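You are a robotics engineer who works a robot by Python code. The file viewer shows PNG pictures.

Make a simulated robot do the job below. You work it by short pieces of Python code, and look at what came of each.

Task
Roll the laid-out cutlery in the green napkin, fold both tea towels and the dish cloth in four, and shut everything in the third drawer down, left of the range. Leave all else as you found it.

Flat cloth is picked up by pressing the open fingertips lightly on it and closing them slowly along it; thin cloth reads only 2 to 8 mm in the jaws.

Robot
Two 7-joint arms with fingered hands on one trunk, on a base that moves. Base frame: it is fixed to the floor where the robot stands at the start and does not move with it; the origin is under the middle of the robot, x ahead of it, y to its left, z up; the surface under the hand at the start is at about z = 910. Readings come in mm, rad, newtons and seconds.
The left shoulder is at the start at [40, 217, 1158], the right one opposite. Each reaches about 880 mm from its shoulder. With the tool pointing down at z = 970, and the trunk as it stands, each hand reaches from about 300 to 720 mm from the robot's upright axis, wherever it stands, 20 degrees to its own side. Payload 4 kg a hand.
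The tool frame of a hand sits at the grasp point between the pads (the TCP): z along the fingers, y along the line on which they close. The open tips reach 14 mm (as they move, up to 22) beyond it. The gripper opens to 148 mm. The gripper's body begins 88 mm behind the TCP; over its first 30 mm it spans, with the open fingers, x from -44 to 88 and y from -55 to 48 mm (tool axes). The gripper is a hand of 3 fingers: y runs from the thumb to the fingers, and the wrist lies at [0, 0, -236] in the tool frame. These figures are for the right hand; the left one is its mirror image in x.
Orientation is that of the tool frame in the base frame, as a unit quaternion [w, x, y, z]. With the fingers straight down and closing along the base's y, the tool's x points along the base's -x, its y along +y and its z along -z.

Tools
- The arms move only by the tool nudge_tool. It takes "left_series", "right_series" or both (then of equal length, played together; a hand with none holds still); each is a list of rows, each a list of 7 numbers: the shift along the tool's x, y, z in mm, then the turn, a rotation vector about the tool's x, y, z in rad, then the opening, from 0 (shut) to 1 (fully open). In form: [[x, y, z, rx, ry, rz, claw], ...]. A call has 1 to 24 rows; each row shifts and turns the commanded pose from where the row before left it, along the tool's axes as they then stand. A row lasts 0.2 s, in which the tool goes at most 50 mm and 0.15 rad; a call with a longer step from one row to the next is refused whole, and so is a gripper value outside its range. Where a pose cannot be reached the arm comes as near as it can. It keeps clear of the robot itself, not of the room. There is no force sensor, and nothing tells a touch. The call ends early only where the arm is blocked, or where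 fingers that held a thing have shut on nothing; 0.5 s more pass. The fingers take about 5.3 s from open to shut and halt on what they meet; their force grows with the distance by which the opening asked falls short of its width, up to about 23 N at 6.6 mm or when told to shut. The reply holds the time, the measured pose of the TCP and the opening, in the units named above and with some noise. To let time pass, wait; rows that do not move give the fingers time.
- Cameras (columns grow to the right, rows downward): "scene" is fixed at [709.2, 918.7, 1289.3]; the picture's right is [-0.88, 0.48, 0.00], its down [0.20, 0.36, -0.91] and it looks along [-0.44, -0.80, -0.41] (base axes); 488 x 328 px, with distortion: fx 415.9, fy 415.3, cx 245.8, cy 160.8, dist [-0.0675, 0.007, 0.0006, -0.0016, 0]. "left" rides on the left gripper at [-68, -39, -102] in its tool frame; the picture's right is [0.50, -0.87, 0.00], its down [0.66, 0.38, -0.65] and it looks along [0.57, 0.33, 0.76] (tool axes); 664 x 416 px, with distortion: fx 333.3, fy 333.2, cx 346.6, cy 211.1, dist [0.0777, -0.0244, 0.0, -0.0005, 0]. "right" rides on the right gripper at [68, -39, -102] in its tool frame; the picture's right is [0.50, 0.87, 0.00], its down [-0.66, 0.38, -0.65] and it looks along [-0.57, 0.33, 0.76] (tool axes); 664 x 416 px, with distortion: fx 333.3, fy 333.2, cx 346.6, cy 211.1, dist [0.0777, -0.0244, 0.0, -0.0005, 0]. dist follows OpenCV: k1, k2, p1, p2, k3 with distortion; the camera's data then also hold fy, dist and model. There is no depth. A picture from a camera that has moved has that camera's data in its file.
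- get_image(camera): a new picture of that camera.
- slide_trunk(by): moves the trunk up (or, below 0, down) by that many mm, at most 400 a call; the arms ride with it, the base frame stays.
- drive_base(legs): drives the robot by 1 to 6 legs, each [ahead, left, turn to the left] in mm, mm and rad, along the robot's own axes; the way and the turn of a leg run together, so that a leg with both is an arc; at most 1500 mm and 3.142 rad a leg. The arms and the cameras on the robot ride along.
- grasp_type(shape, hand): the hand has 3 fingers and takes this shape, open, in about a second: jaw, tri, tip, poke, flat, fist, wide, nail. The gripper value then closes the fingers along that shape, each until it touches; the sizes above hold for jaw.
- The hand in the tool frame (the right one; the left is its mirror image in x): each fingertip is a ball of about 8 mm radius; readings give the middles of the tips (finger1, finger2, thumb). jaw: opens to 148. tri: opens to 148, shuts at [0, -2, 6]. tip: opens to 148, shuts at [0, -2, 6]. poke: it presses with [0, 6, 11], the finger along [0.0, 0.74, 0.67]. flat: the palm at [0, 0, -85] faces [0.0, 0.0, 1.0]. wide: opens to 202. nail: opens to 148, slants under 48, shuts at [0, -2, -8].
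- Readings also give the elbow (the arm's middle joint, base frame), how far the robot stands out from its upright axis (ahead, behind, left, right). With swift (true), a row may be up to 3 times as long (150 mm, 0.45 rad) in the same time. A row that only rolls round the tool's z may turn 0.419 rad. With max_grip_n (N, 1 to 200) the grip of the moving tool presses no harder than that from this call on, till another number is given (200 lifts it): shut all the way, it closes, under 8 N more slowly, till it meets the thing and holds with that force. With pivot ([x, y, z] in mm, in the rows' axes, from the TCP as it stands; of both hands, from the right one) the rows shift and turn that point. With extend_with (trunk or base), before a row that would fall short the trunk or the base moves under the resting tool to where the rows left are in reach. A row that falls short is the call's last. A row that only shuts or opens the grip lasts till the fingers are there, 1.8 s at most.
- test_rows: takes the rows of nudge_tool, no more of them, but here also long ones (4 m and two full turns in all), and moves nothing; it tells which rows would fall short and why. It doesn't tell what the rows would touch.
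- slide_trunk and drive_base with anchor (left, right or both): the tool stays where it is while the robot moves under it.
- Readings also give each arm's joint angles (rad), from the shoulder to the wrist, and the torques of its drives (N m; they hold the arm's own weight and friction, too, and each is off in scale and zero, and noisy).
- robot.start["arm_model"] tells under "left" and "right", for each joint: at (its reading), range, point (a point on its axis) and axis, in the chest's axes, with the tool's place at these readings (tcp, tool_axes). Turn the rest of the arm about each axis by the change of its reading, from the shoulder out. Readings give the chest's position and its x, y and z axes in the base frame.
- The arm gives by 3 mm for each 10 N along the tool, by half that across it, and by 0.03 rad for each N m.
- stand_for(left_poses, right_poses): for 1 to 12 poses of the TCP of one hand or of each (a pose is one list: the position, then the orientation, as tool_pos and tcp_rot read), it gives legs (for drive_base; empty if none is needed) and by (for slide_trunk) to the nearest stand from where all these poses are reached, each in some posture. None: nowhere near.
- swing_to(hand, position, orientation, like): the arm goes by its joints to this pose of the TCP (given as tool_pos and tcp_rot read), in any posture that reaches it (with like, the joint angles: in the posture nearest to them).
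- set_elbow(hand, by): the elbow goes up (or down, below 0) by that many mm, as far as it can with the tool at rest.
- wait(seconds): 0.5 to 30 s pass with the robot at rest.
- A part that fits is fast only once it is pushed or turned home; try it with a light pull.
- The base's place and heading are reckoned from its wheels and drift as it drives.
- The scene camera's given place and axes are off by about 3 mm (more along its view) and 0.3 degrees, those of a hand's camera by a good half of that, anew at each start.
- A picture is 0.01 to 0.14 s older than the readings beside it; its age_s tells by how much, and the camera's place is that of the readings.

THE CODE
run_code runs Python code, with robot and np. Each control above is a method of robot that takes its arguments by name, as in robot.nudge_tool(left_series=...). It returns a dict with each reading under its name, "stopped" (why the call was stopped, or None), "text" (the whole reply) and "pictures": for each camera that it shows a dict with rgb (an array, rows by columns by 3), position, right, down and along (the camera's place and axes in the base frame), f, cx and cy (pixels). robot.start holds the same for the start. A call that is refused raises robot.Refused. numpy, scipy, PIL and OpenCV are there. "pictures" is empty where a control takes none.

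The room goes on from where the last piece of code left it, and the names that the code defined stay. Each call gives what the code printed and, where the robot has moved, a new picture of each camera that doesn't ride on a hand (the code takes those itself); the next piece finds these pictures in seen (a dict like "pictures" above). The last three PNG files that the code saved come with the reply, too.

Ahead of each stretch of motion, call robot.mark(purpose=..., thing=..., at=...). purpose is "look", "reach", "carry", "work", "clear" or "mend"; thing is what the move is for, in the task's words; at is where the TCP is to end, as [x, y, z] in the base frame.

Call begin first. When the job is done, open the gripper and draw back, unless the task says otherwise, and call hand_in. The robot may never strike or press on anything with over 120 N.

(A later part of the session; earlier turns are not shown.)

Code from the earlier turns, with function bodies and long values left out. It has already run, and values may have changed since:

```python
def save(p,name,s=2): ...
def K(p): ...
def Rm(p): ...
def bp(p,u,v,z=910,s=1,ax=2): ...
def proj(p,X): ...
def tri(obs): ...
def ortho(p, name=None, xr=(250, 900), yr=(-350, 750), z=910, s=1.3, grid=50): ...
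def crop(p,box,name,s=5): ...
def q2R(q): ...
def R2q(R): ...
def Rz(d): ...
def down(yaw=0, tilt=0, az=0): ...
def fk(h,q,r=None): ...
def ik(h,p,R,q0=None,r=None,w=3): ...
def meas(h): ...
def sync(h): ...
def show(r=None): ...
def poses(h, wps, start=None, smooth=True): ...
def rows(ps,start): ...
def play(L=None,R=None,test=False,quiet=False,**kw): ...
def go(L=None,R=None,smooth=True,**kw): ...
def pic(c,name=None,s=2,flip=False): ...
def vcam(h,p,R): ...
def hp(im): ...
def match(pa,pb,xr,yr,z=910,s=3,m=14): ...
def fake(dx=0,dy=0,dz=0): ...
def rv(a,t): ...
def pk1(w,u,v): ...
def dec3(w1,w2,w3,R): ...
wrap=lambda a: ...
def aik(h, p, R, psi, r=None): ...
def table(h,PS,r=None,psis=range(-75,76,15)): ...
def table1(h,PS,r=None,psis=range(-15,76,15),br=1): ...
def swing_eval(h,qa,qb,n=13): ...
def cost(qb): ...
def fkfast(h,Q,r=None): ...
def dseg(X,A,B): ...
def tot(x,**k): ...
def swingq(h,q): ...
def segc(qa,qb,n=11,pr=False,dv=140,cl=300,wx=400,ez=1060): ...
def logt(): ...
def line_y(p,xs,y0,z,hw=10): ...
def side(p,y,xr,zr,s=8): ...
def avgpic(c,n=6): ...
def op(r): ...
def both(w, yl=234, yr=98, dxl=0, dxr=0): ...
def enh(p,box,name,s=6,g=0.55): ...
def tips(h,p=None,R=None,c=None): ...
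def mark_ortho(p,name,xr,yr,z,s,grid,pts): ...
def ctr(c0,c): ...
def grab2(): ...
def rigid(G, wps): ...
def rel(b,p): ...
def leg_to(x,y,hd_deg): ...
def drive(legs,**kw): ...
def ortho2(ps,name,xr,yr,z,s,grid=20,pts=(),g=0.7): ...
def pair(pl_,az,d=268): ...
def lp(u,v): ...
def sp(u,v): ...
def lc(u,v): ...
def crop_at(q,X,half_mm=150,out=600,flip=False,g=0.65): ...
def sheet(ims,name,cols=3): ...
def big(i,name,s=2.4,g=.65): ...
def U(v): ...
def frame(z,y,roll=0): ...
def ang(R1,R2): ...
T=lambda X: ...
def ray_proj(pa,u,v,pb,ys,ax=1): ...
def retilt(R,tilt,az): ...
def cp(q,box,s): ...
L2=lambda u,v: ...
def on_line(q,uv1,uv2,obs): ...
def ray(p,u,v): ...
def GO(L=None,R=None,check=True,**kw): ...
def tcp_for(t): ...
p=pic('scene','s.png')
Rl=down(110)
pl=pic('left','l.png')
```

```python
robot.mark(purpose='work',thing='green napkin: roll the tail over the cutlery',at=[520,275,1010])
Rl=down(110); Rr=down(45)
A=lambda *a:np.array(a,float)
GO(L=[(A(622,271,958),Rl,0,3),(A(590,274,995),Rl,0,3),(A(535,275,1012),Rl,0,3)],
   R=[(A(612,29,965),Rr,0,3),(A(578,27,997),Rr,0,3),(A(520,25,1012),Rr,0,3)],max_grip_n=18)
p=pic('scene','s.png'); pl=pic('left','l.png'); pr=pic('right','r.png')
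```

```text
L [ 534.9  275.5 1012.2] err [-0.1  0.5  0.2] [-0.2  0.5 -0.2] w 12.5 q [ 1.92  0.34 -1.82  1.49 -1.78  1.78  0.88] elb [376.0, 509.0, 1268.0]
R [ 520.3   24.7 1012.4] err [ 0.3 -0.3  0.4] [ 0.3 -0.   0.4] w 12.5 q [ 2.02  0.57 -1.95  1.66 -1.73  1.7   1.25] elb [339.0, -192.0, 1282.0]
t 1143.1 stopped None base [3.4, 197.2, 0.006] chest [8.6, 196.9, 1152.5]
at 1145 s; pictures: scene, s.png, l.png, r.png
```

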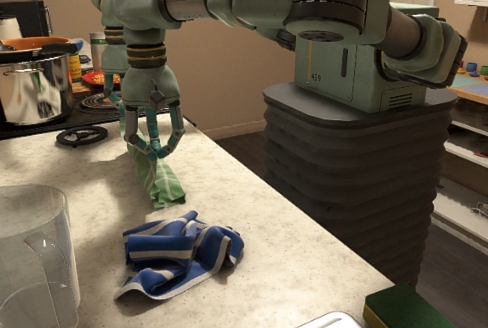

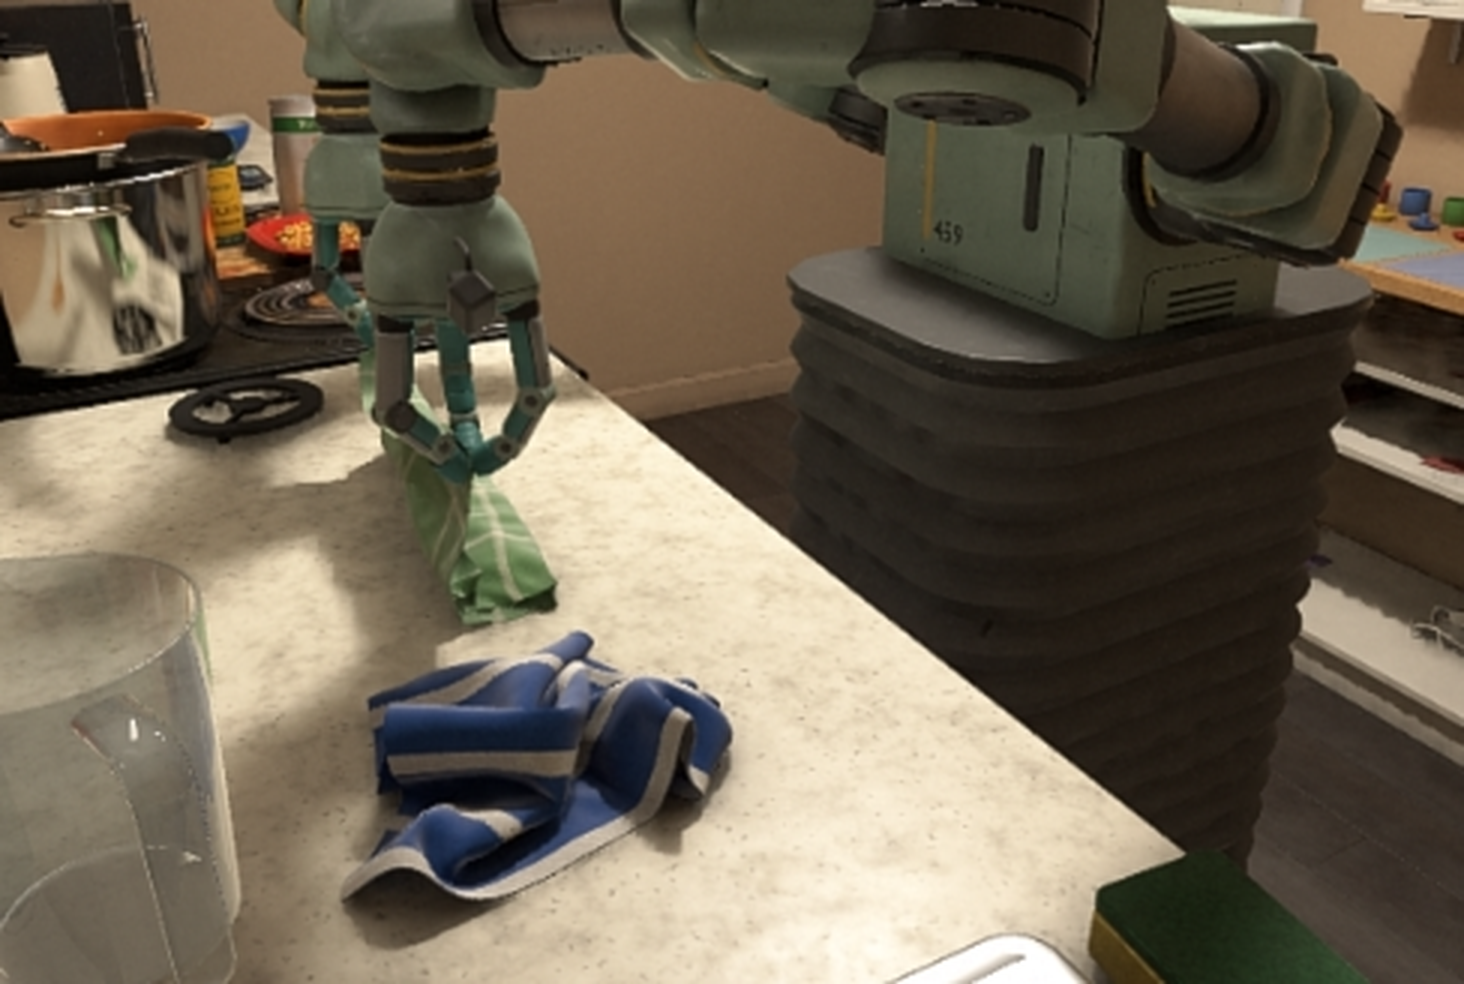

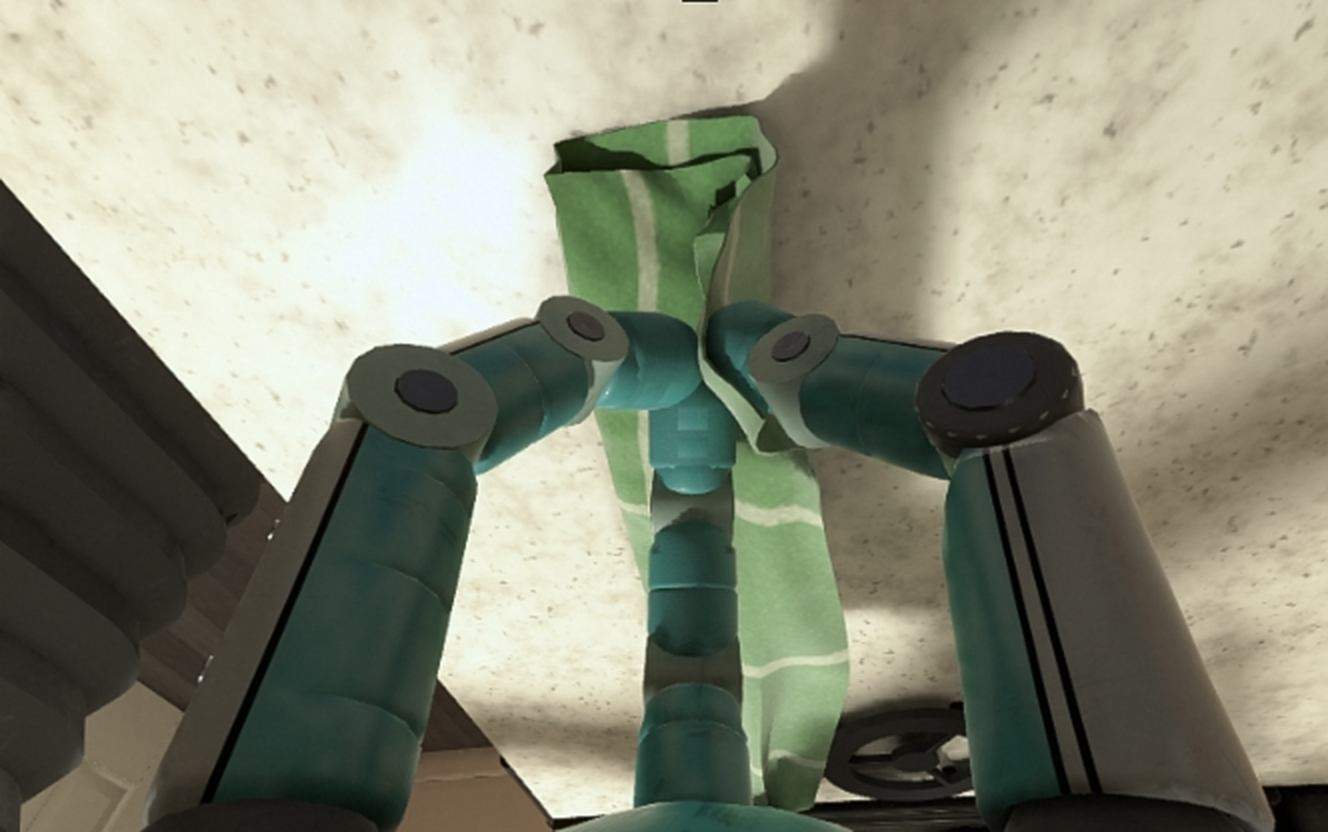

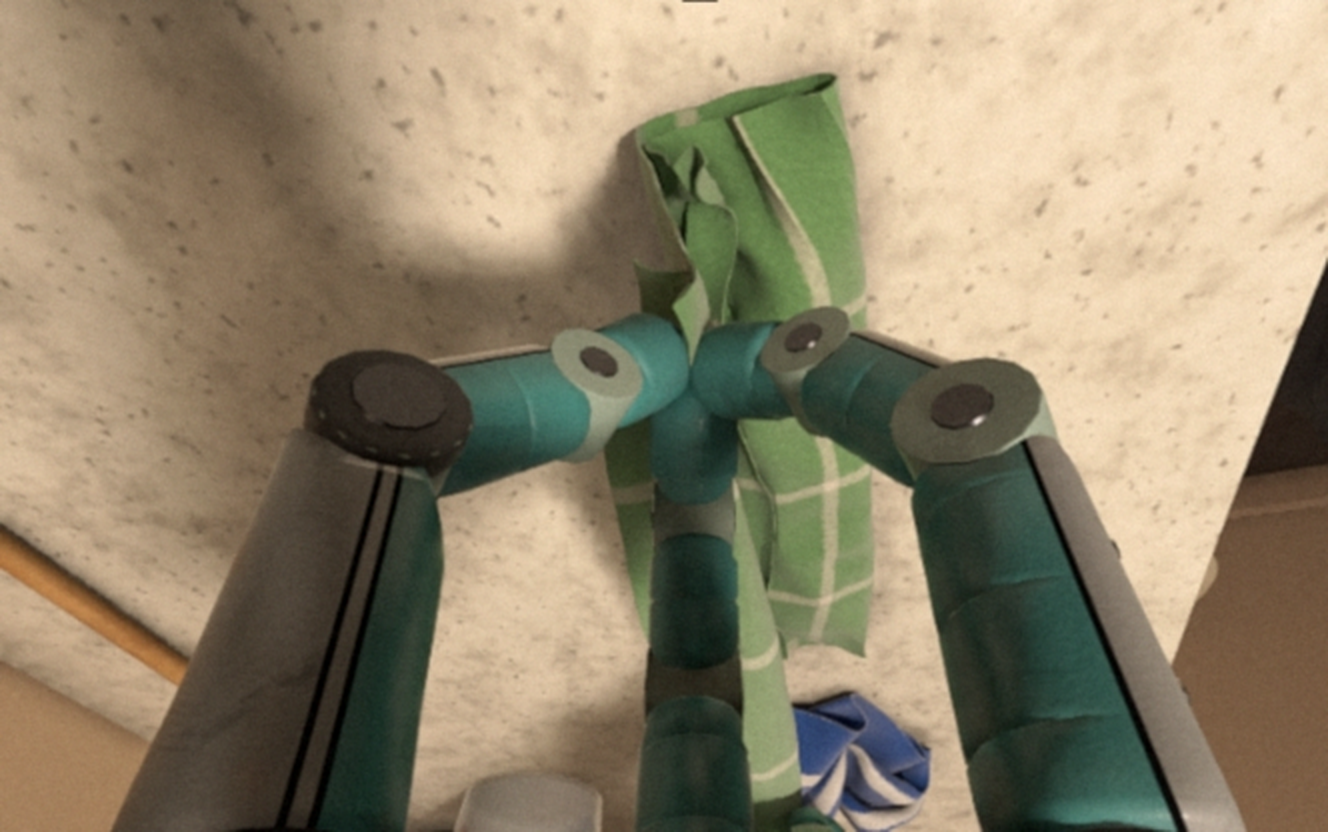

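```python
GO(L=[(A(490,275,1000),Rl,0,3),(A(460,275,972),Rl,0,3),(A(447,275,950),Rl,0,2)],
   R=[(A(475,25,1000),Rr,0,3),(A(445,25,972),Rr,0,3),(A(430,25,950),Rr,0,2)],max_grip_n=18)
p=pic('scene','s.png'); pl=pic('left','l.png'); pr=pic('right','r.png')
```

```text
L [447.2 275.8 950.9] err [0.2 0.8 0.9] [-0.2  0.5 -0.2] w 12.5 q [ 1.81  0.44 -1.77  1.91 -1.9   1.68  1.26] elb [375.0, 545.0, 1230.0]
R [429.4  24.2 950.7] err [-0.6 -0.8  0.7] [ 0.3 -0.   0.4] w 12.5 q [ 1.93  0.7  -1.93  2.08 -1.86  1.58  1.62] elb [326.0, -231.0, 1249.0]
t 1152.2 stopped None base [3.4, 197.2, 0.006] chest [7.6, 196.9, 1152.5]
at 1152 s; pictures: scene, s.png, l.png, r.png
```

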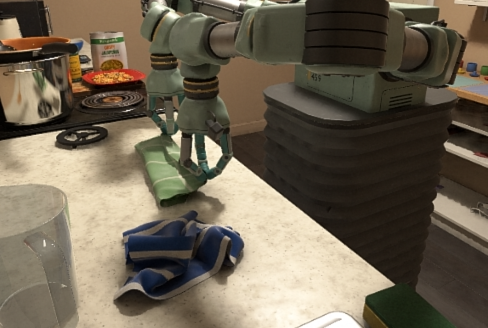

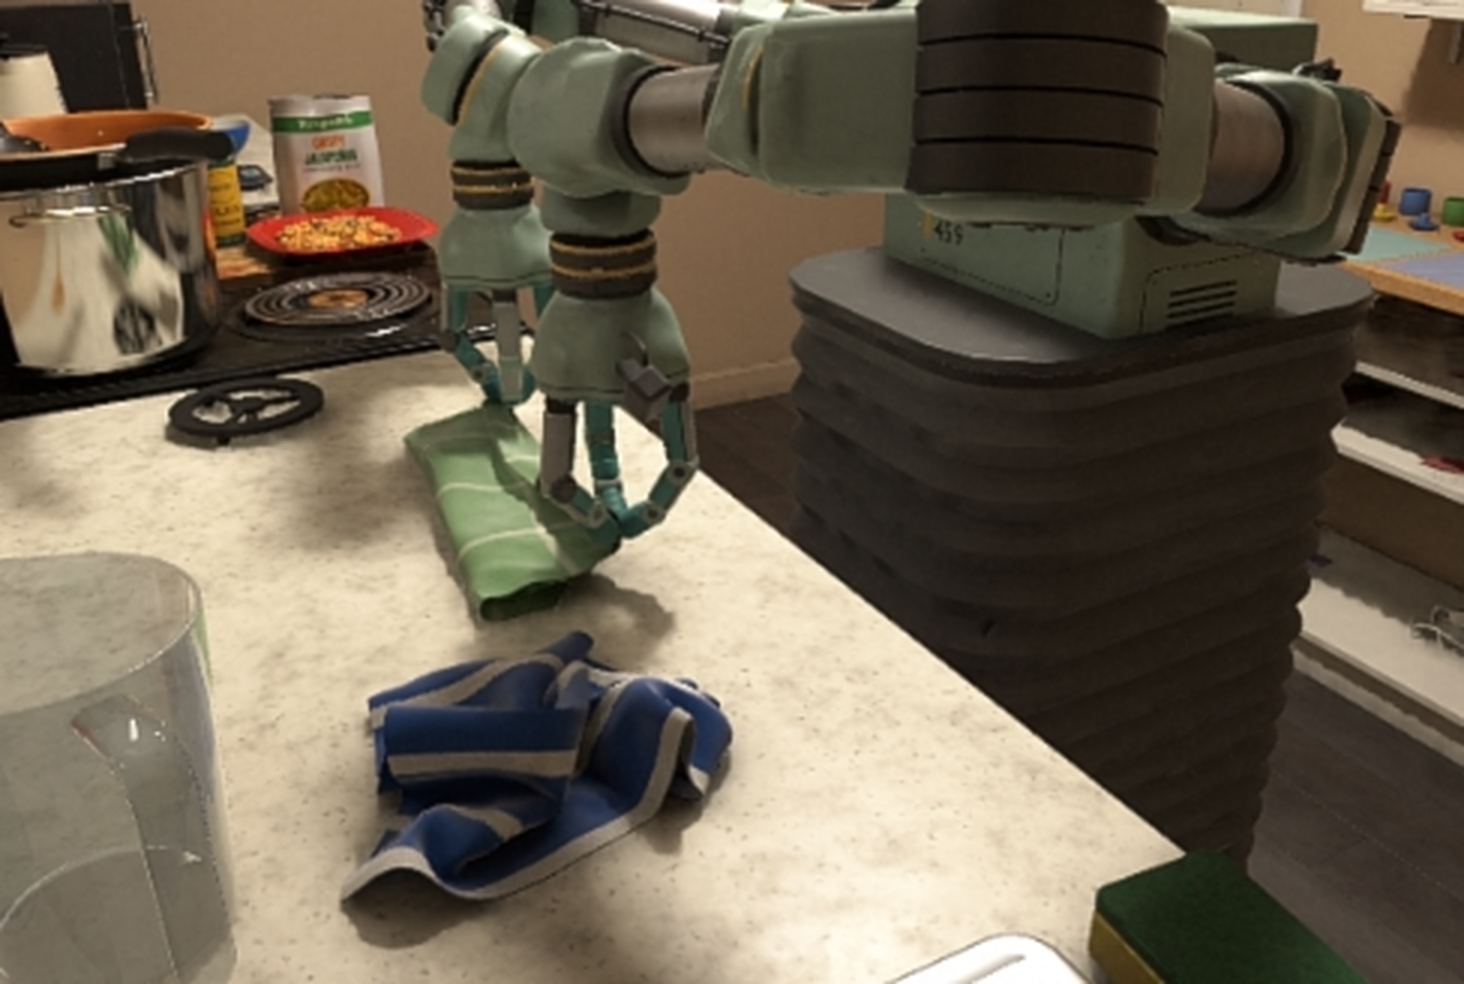

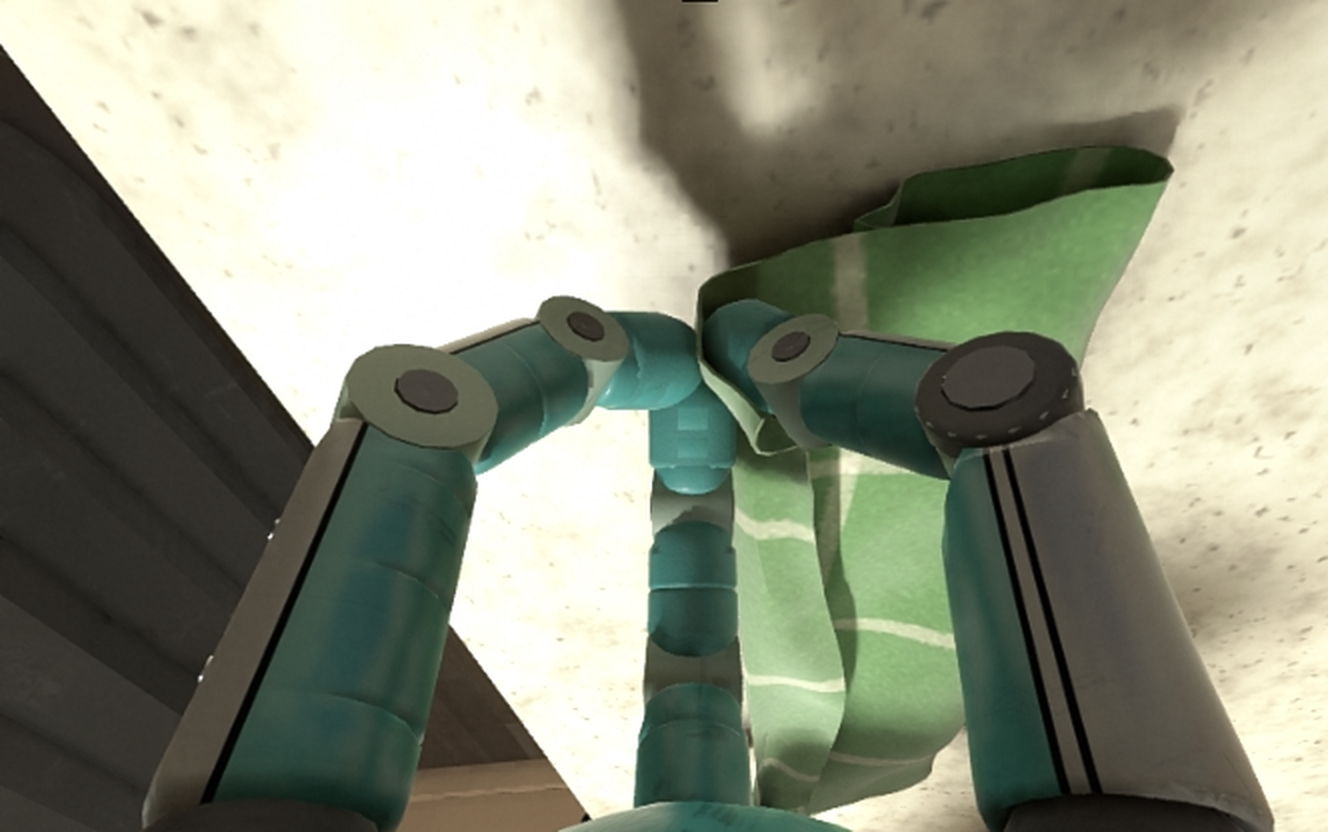

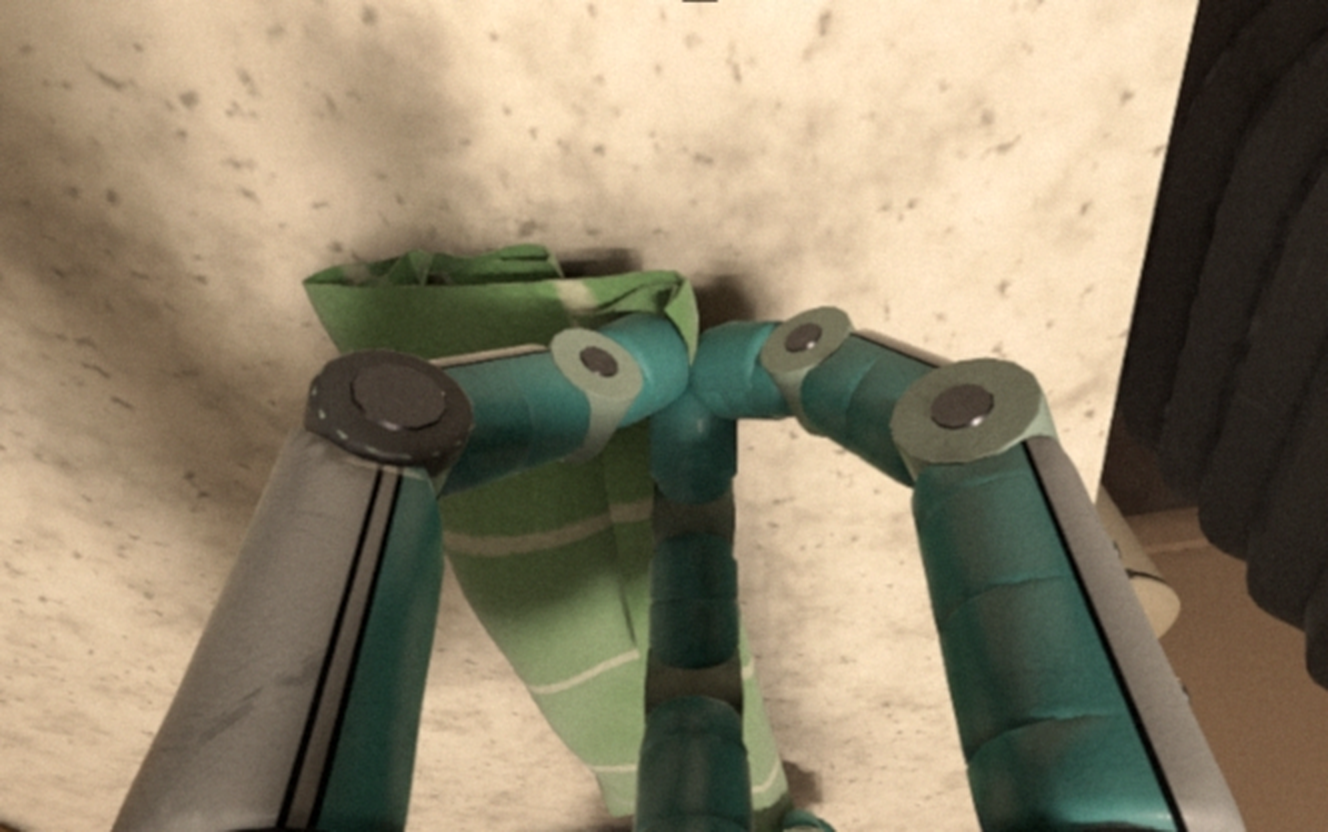

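```python
ortho2([pl,pr],'o0.png',(400,600),(-20,330),920,3)
GO(L=[(A(435,276,935),Rl,0,3)],R=[(A(419,24,935),Rr,0,3)],max_grip_n=18)
p=pic('scene','s.jpg'); pl=pic('left','l.png'); pr=pic('right','r.jpg')
ortho2([pl,pr,p],'o.png',(400,600),(-20,330),920,3)
```

```text
L [435.  276.4 936.5] err [0.  0.4 1.5] [-0.2  0.5 -0.2] w 12.5 q [ 1.78  0.45 -1.78  1.96 -1.93  1.66  1.32] elb [376.0, 548.0, 1220.0]
R [418.   23.8 935. ] err [-1.  -0.2  0. ] [ 0.3 -0.   0.4] w 12.5 q [ 1.9   0.71 -1.94  2.13 -1.9   1.56  1.68] elb [327.0, -234.0, 1239.0]
t 1153.1 stopped None base [3.4, 197.2, 0.006] chest [7.6, 196.9, 1152.4]
at 1153 s; pictures: scene, o0.png, l.png, o.png
```

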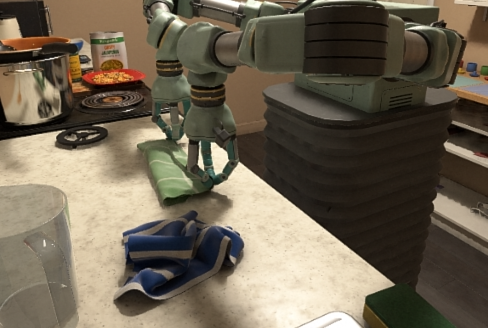

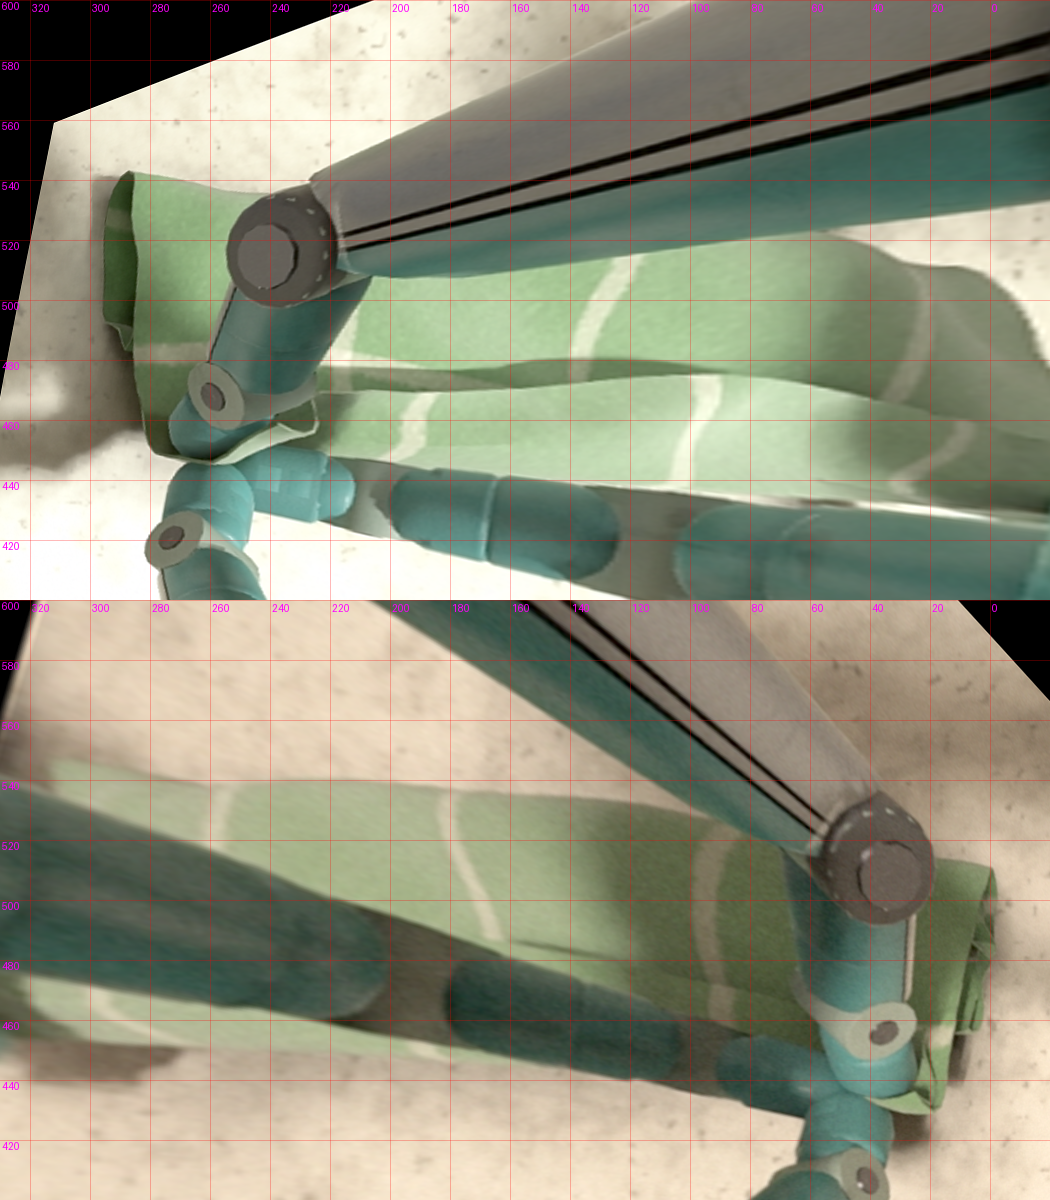

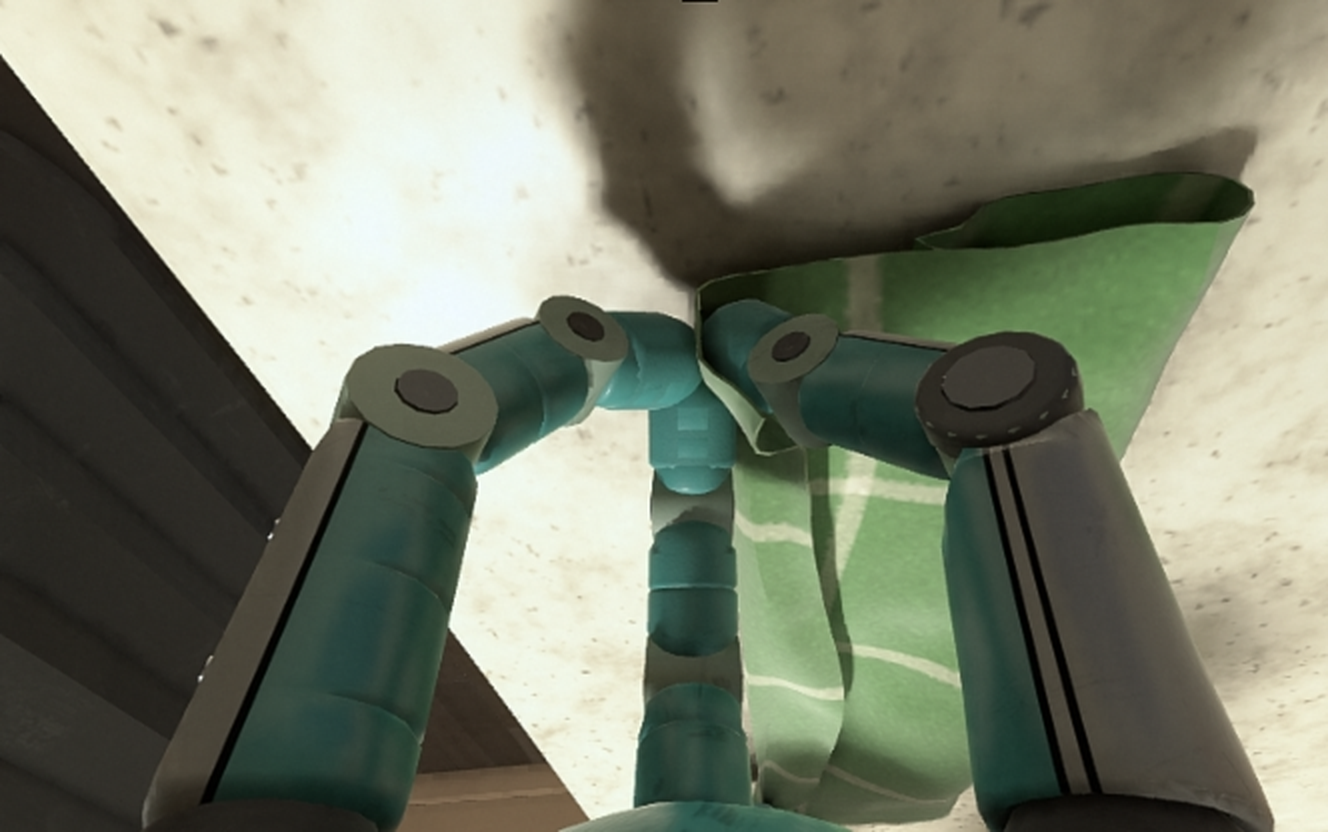

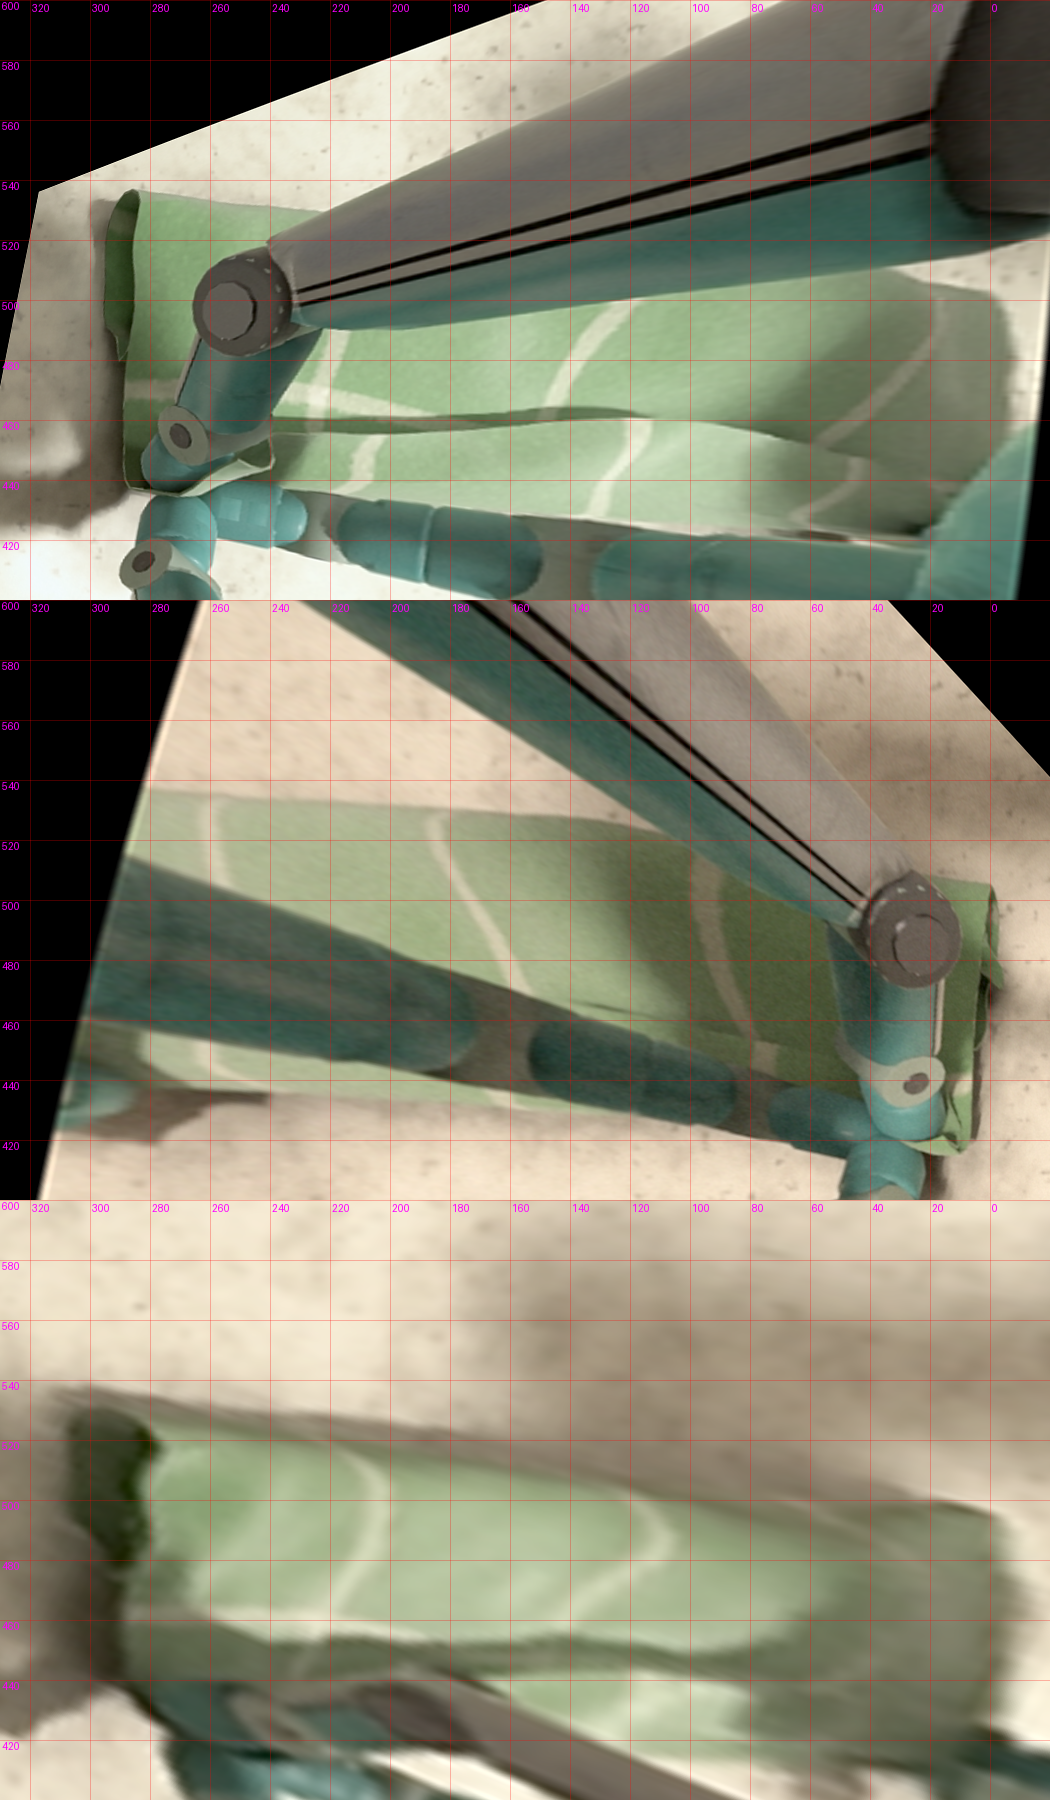

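```python
robot.mark(purpose='clear',thing='green napkin tail',at=[420,290,985])
GO(L=[(A(433,276,932),Rl,.06,2),(A(428,276,932),Rl,.14,2)],R=[(A(417,24,932),Rr,.06,2),(A(412,24,932),Rr,.14,2)],smooth=False)
GO(L=[(A(385,276,935),Rl,.16,4),(A(390,280,975),Rl,.2,3),(A(460,285,1000),Rl,.34,4)],
   R=[(A(372,24,935),Rr,.16,4),(A(380,20,975),Rr,.2,3),(A(445,15,1000),down(60),.34,4)])
p=pic('scene','s.jpg'); pl=pic('left','l.png'); pr=pic('right','r.png')
ortho2([pl,pr,p],'o.png',(380,580),(-20,330),920,3)
```

```text
L [428.  277.2 932.7] err [0.  1.2 0.7] [-0.1  0.5 -0.2] w 20.6 q [ 1.78  0.46 -1.78  1.99 -1.94  1.66  1.35] elb [376.0, 549.0, 1218.0]
R [411.7  23.4 932.3] err [-0.3 -0.6  0.3] [ 0.3 -0.   0.4] w 21.8 q [ 1.9   0.71 -1.94  2.15 -1.91  1.56  1.7 ] elb [326.0, -236.0, 1238.0]
t 1154.6 stopped None base [3.4, 197.2, 0.006] chest [7.5, 196.9, 1152.5]
L [ 461.   286.3 1000.5] err [1.  1.3 0.5] [-0.1  0.6 -0.2] w 49.0 q [ 1.9   0.46 -1.75  1.84 -1.83  1.77  1.13] elb [365.0, 550.0, 1259.0]
R [ 444.5   14.1 1000.5] err [-0.5 -0.9  0.5] [0.3 0.  0.5] w 49.4 q [ 2.04  0.7  -1.93  2.   -1.77  1.67  1.22] elb [313.0, -233.0, 1279.0]
t 1157.5 stopped None base [3.4, 197.2, 0.006] chest [7.9, 196.9, 1152.9]
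at 1157 s; pictures: scene, l.png, r.png, o.png
```

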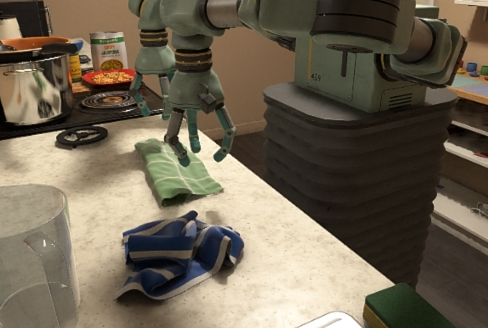

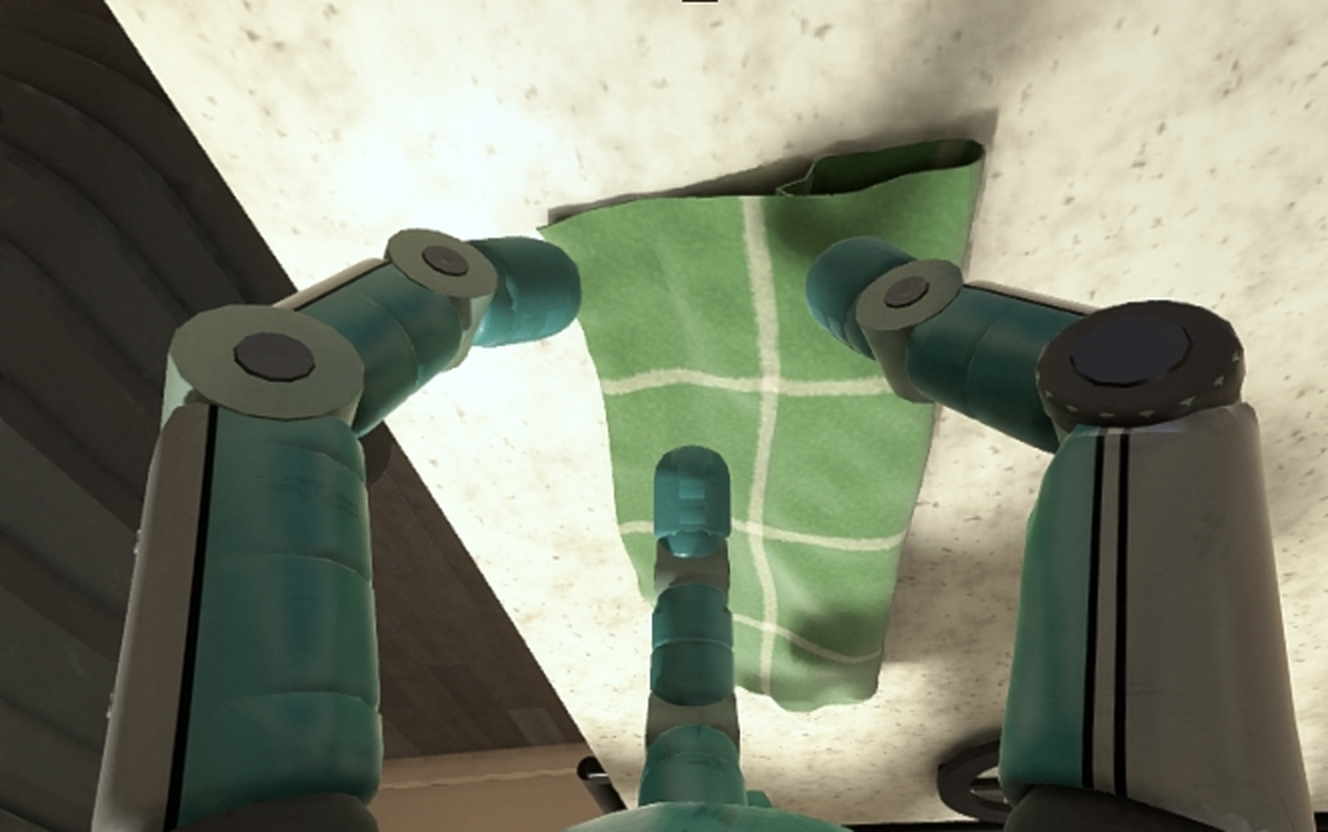

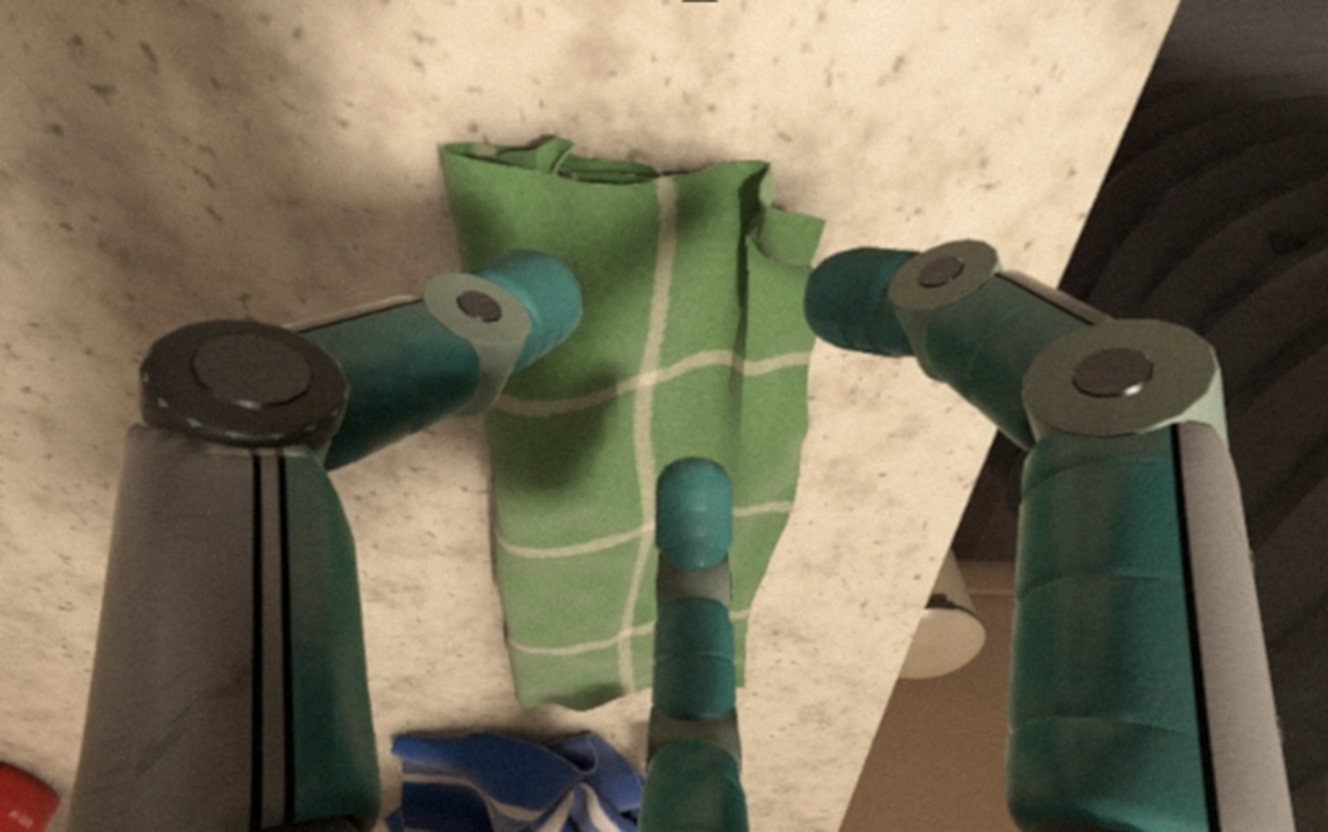

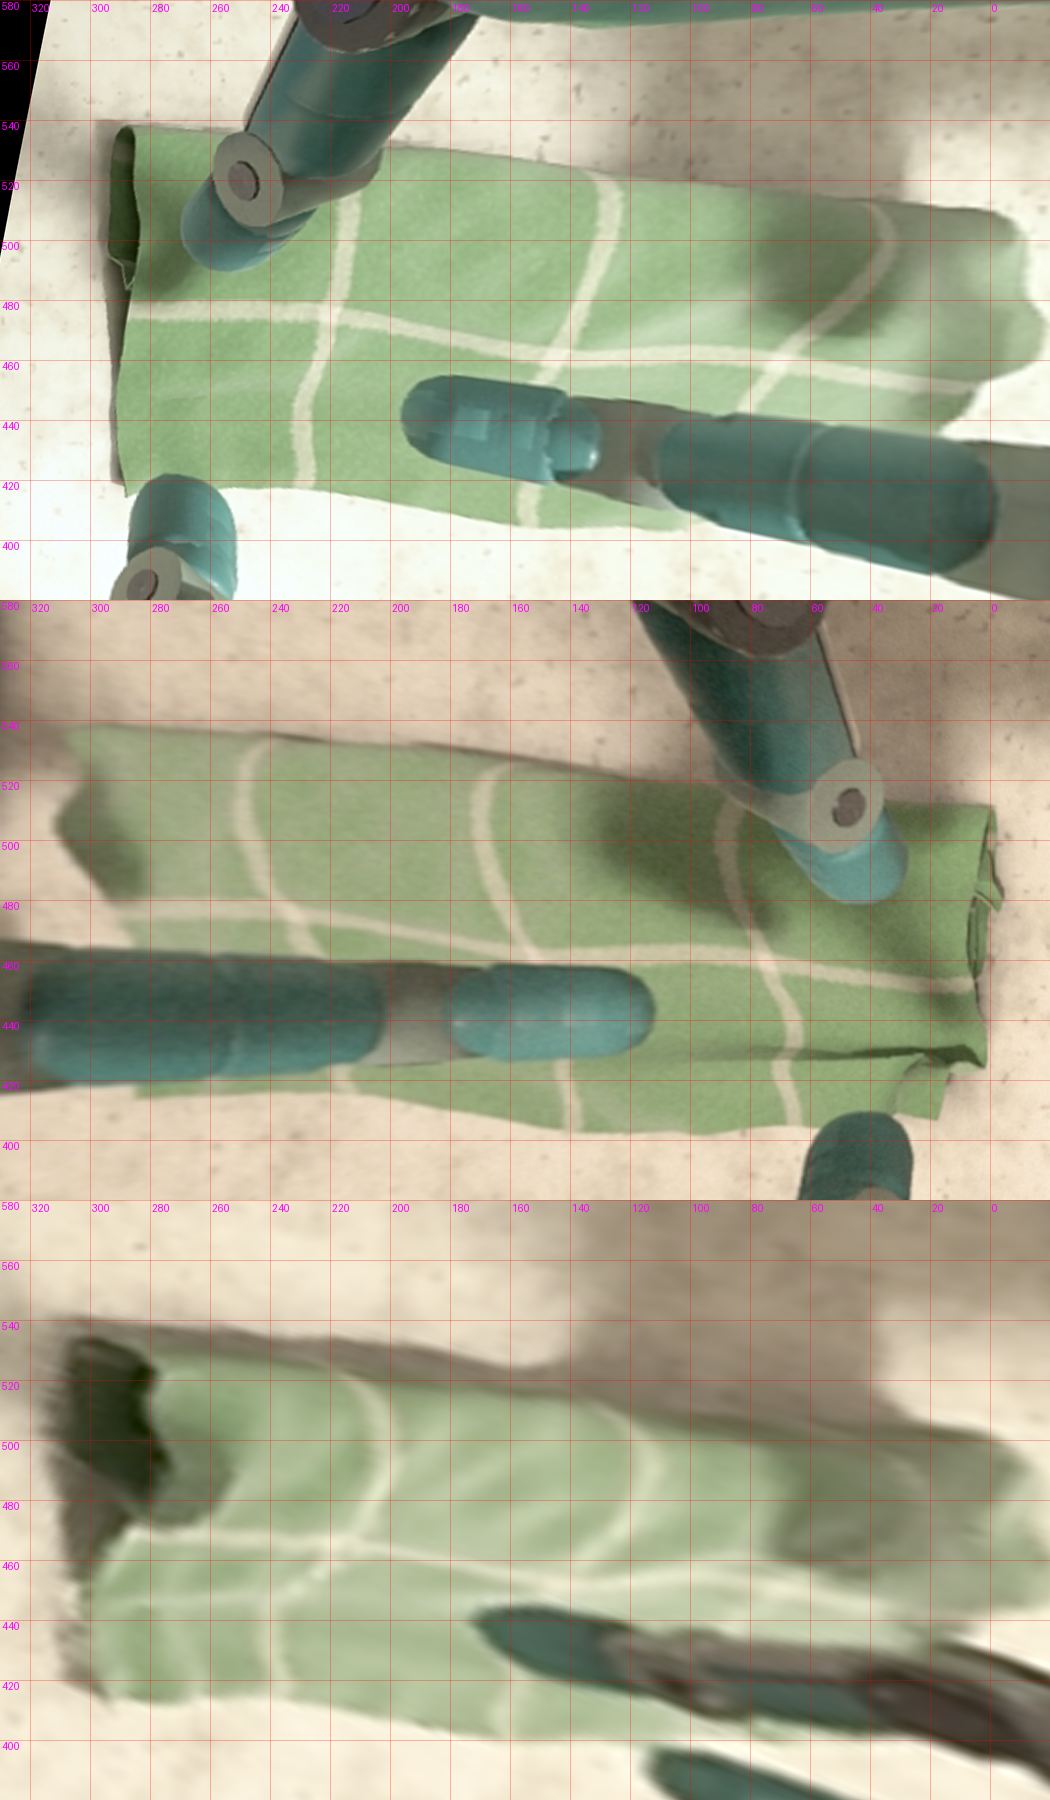

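```python
robot.mark(purpose='reach',thing='napkin roll, both ends',at=[510,281,926])
Rl=down(174.5); Rr=down(114.5)
GO(L=[(A(510,281,975),Rl,.46,6),(A(510,281,950),Rl,.46,2)],R=[(A(482,20,975),Rr,.50,6),(A(482,20,950),Rr,.50,2)],swift=True)
p=pic('scene','s.jpg'); pl=pic('left','l.png'); pr=pic('right','r.png')
ortho2([pl,pr],'o.png',(400,580),(-40,340),920,3,pts=list(tips('left'))+list(tips('right')))
```

```text
L [510.9 282.  950. ] err [ 0.9  1.  -0. ] [-0.2  0.7 -0.3] w 67.0 q [ 1.74  0.41 -1.72  1.65 -1.97  1.79  2.13] elb [384.0, 533.0, 1208.0]
R [480.7  19.7 950.6] err [-1.3 -0.3  0.6] [0.2 0.  0.4] w 72.7 q [ 1.96  0.64 -2.01  1.87 -1.77  1.53  0.26] elb [336.0, -213.0, 1259.0]
t 1159.6 stopped None base [3.4, 197.2, 0.006] chest [8.1, 197.0, 1152.4]
at 1160 s; pictures: scene, l.png, r.png, o.png
```

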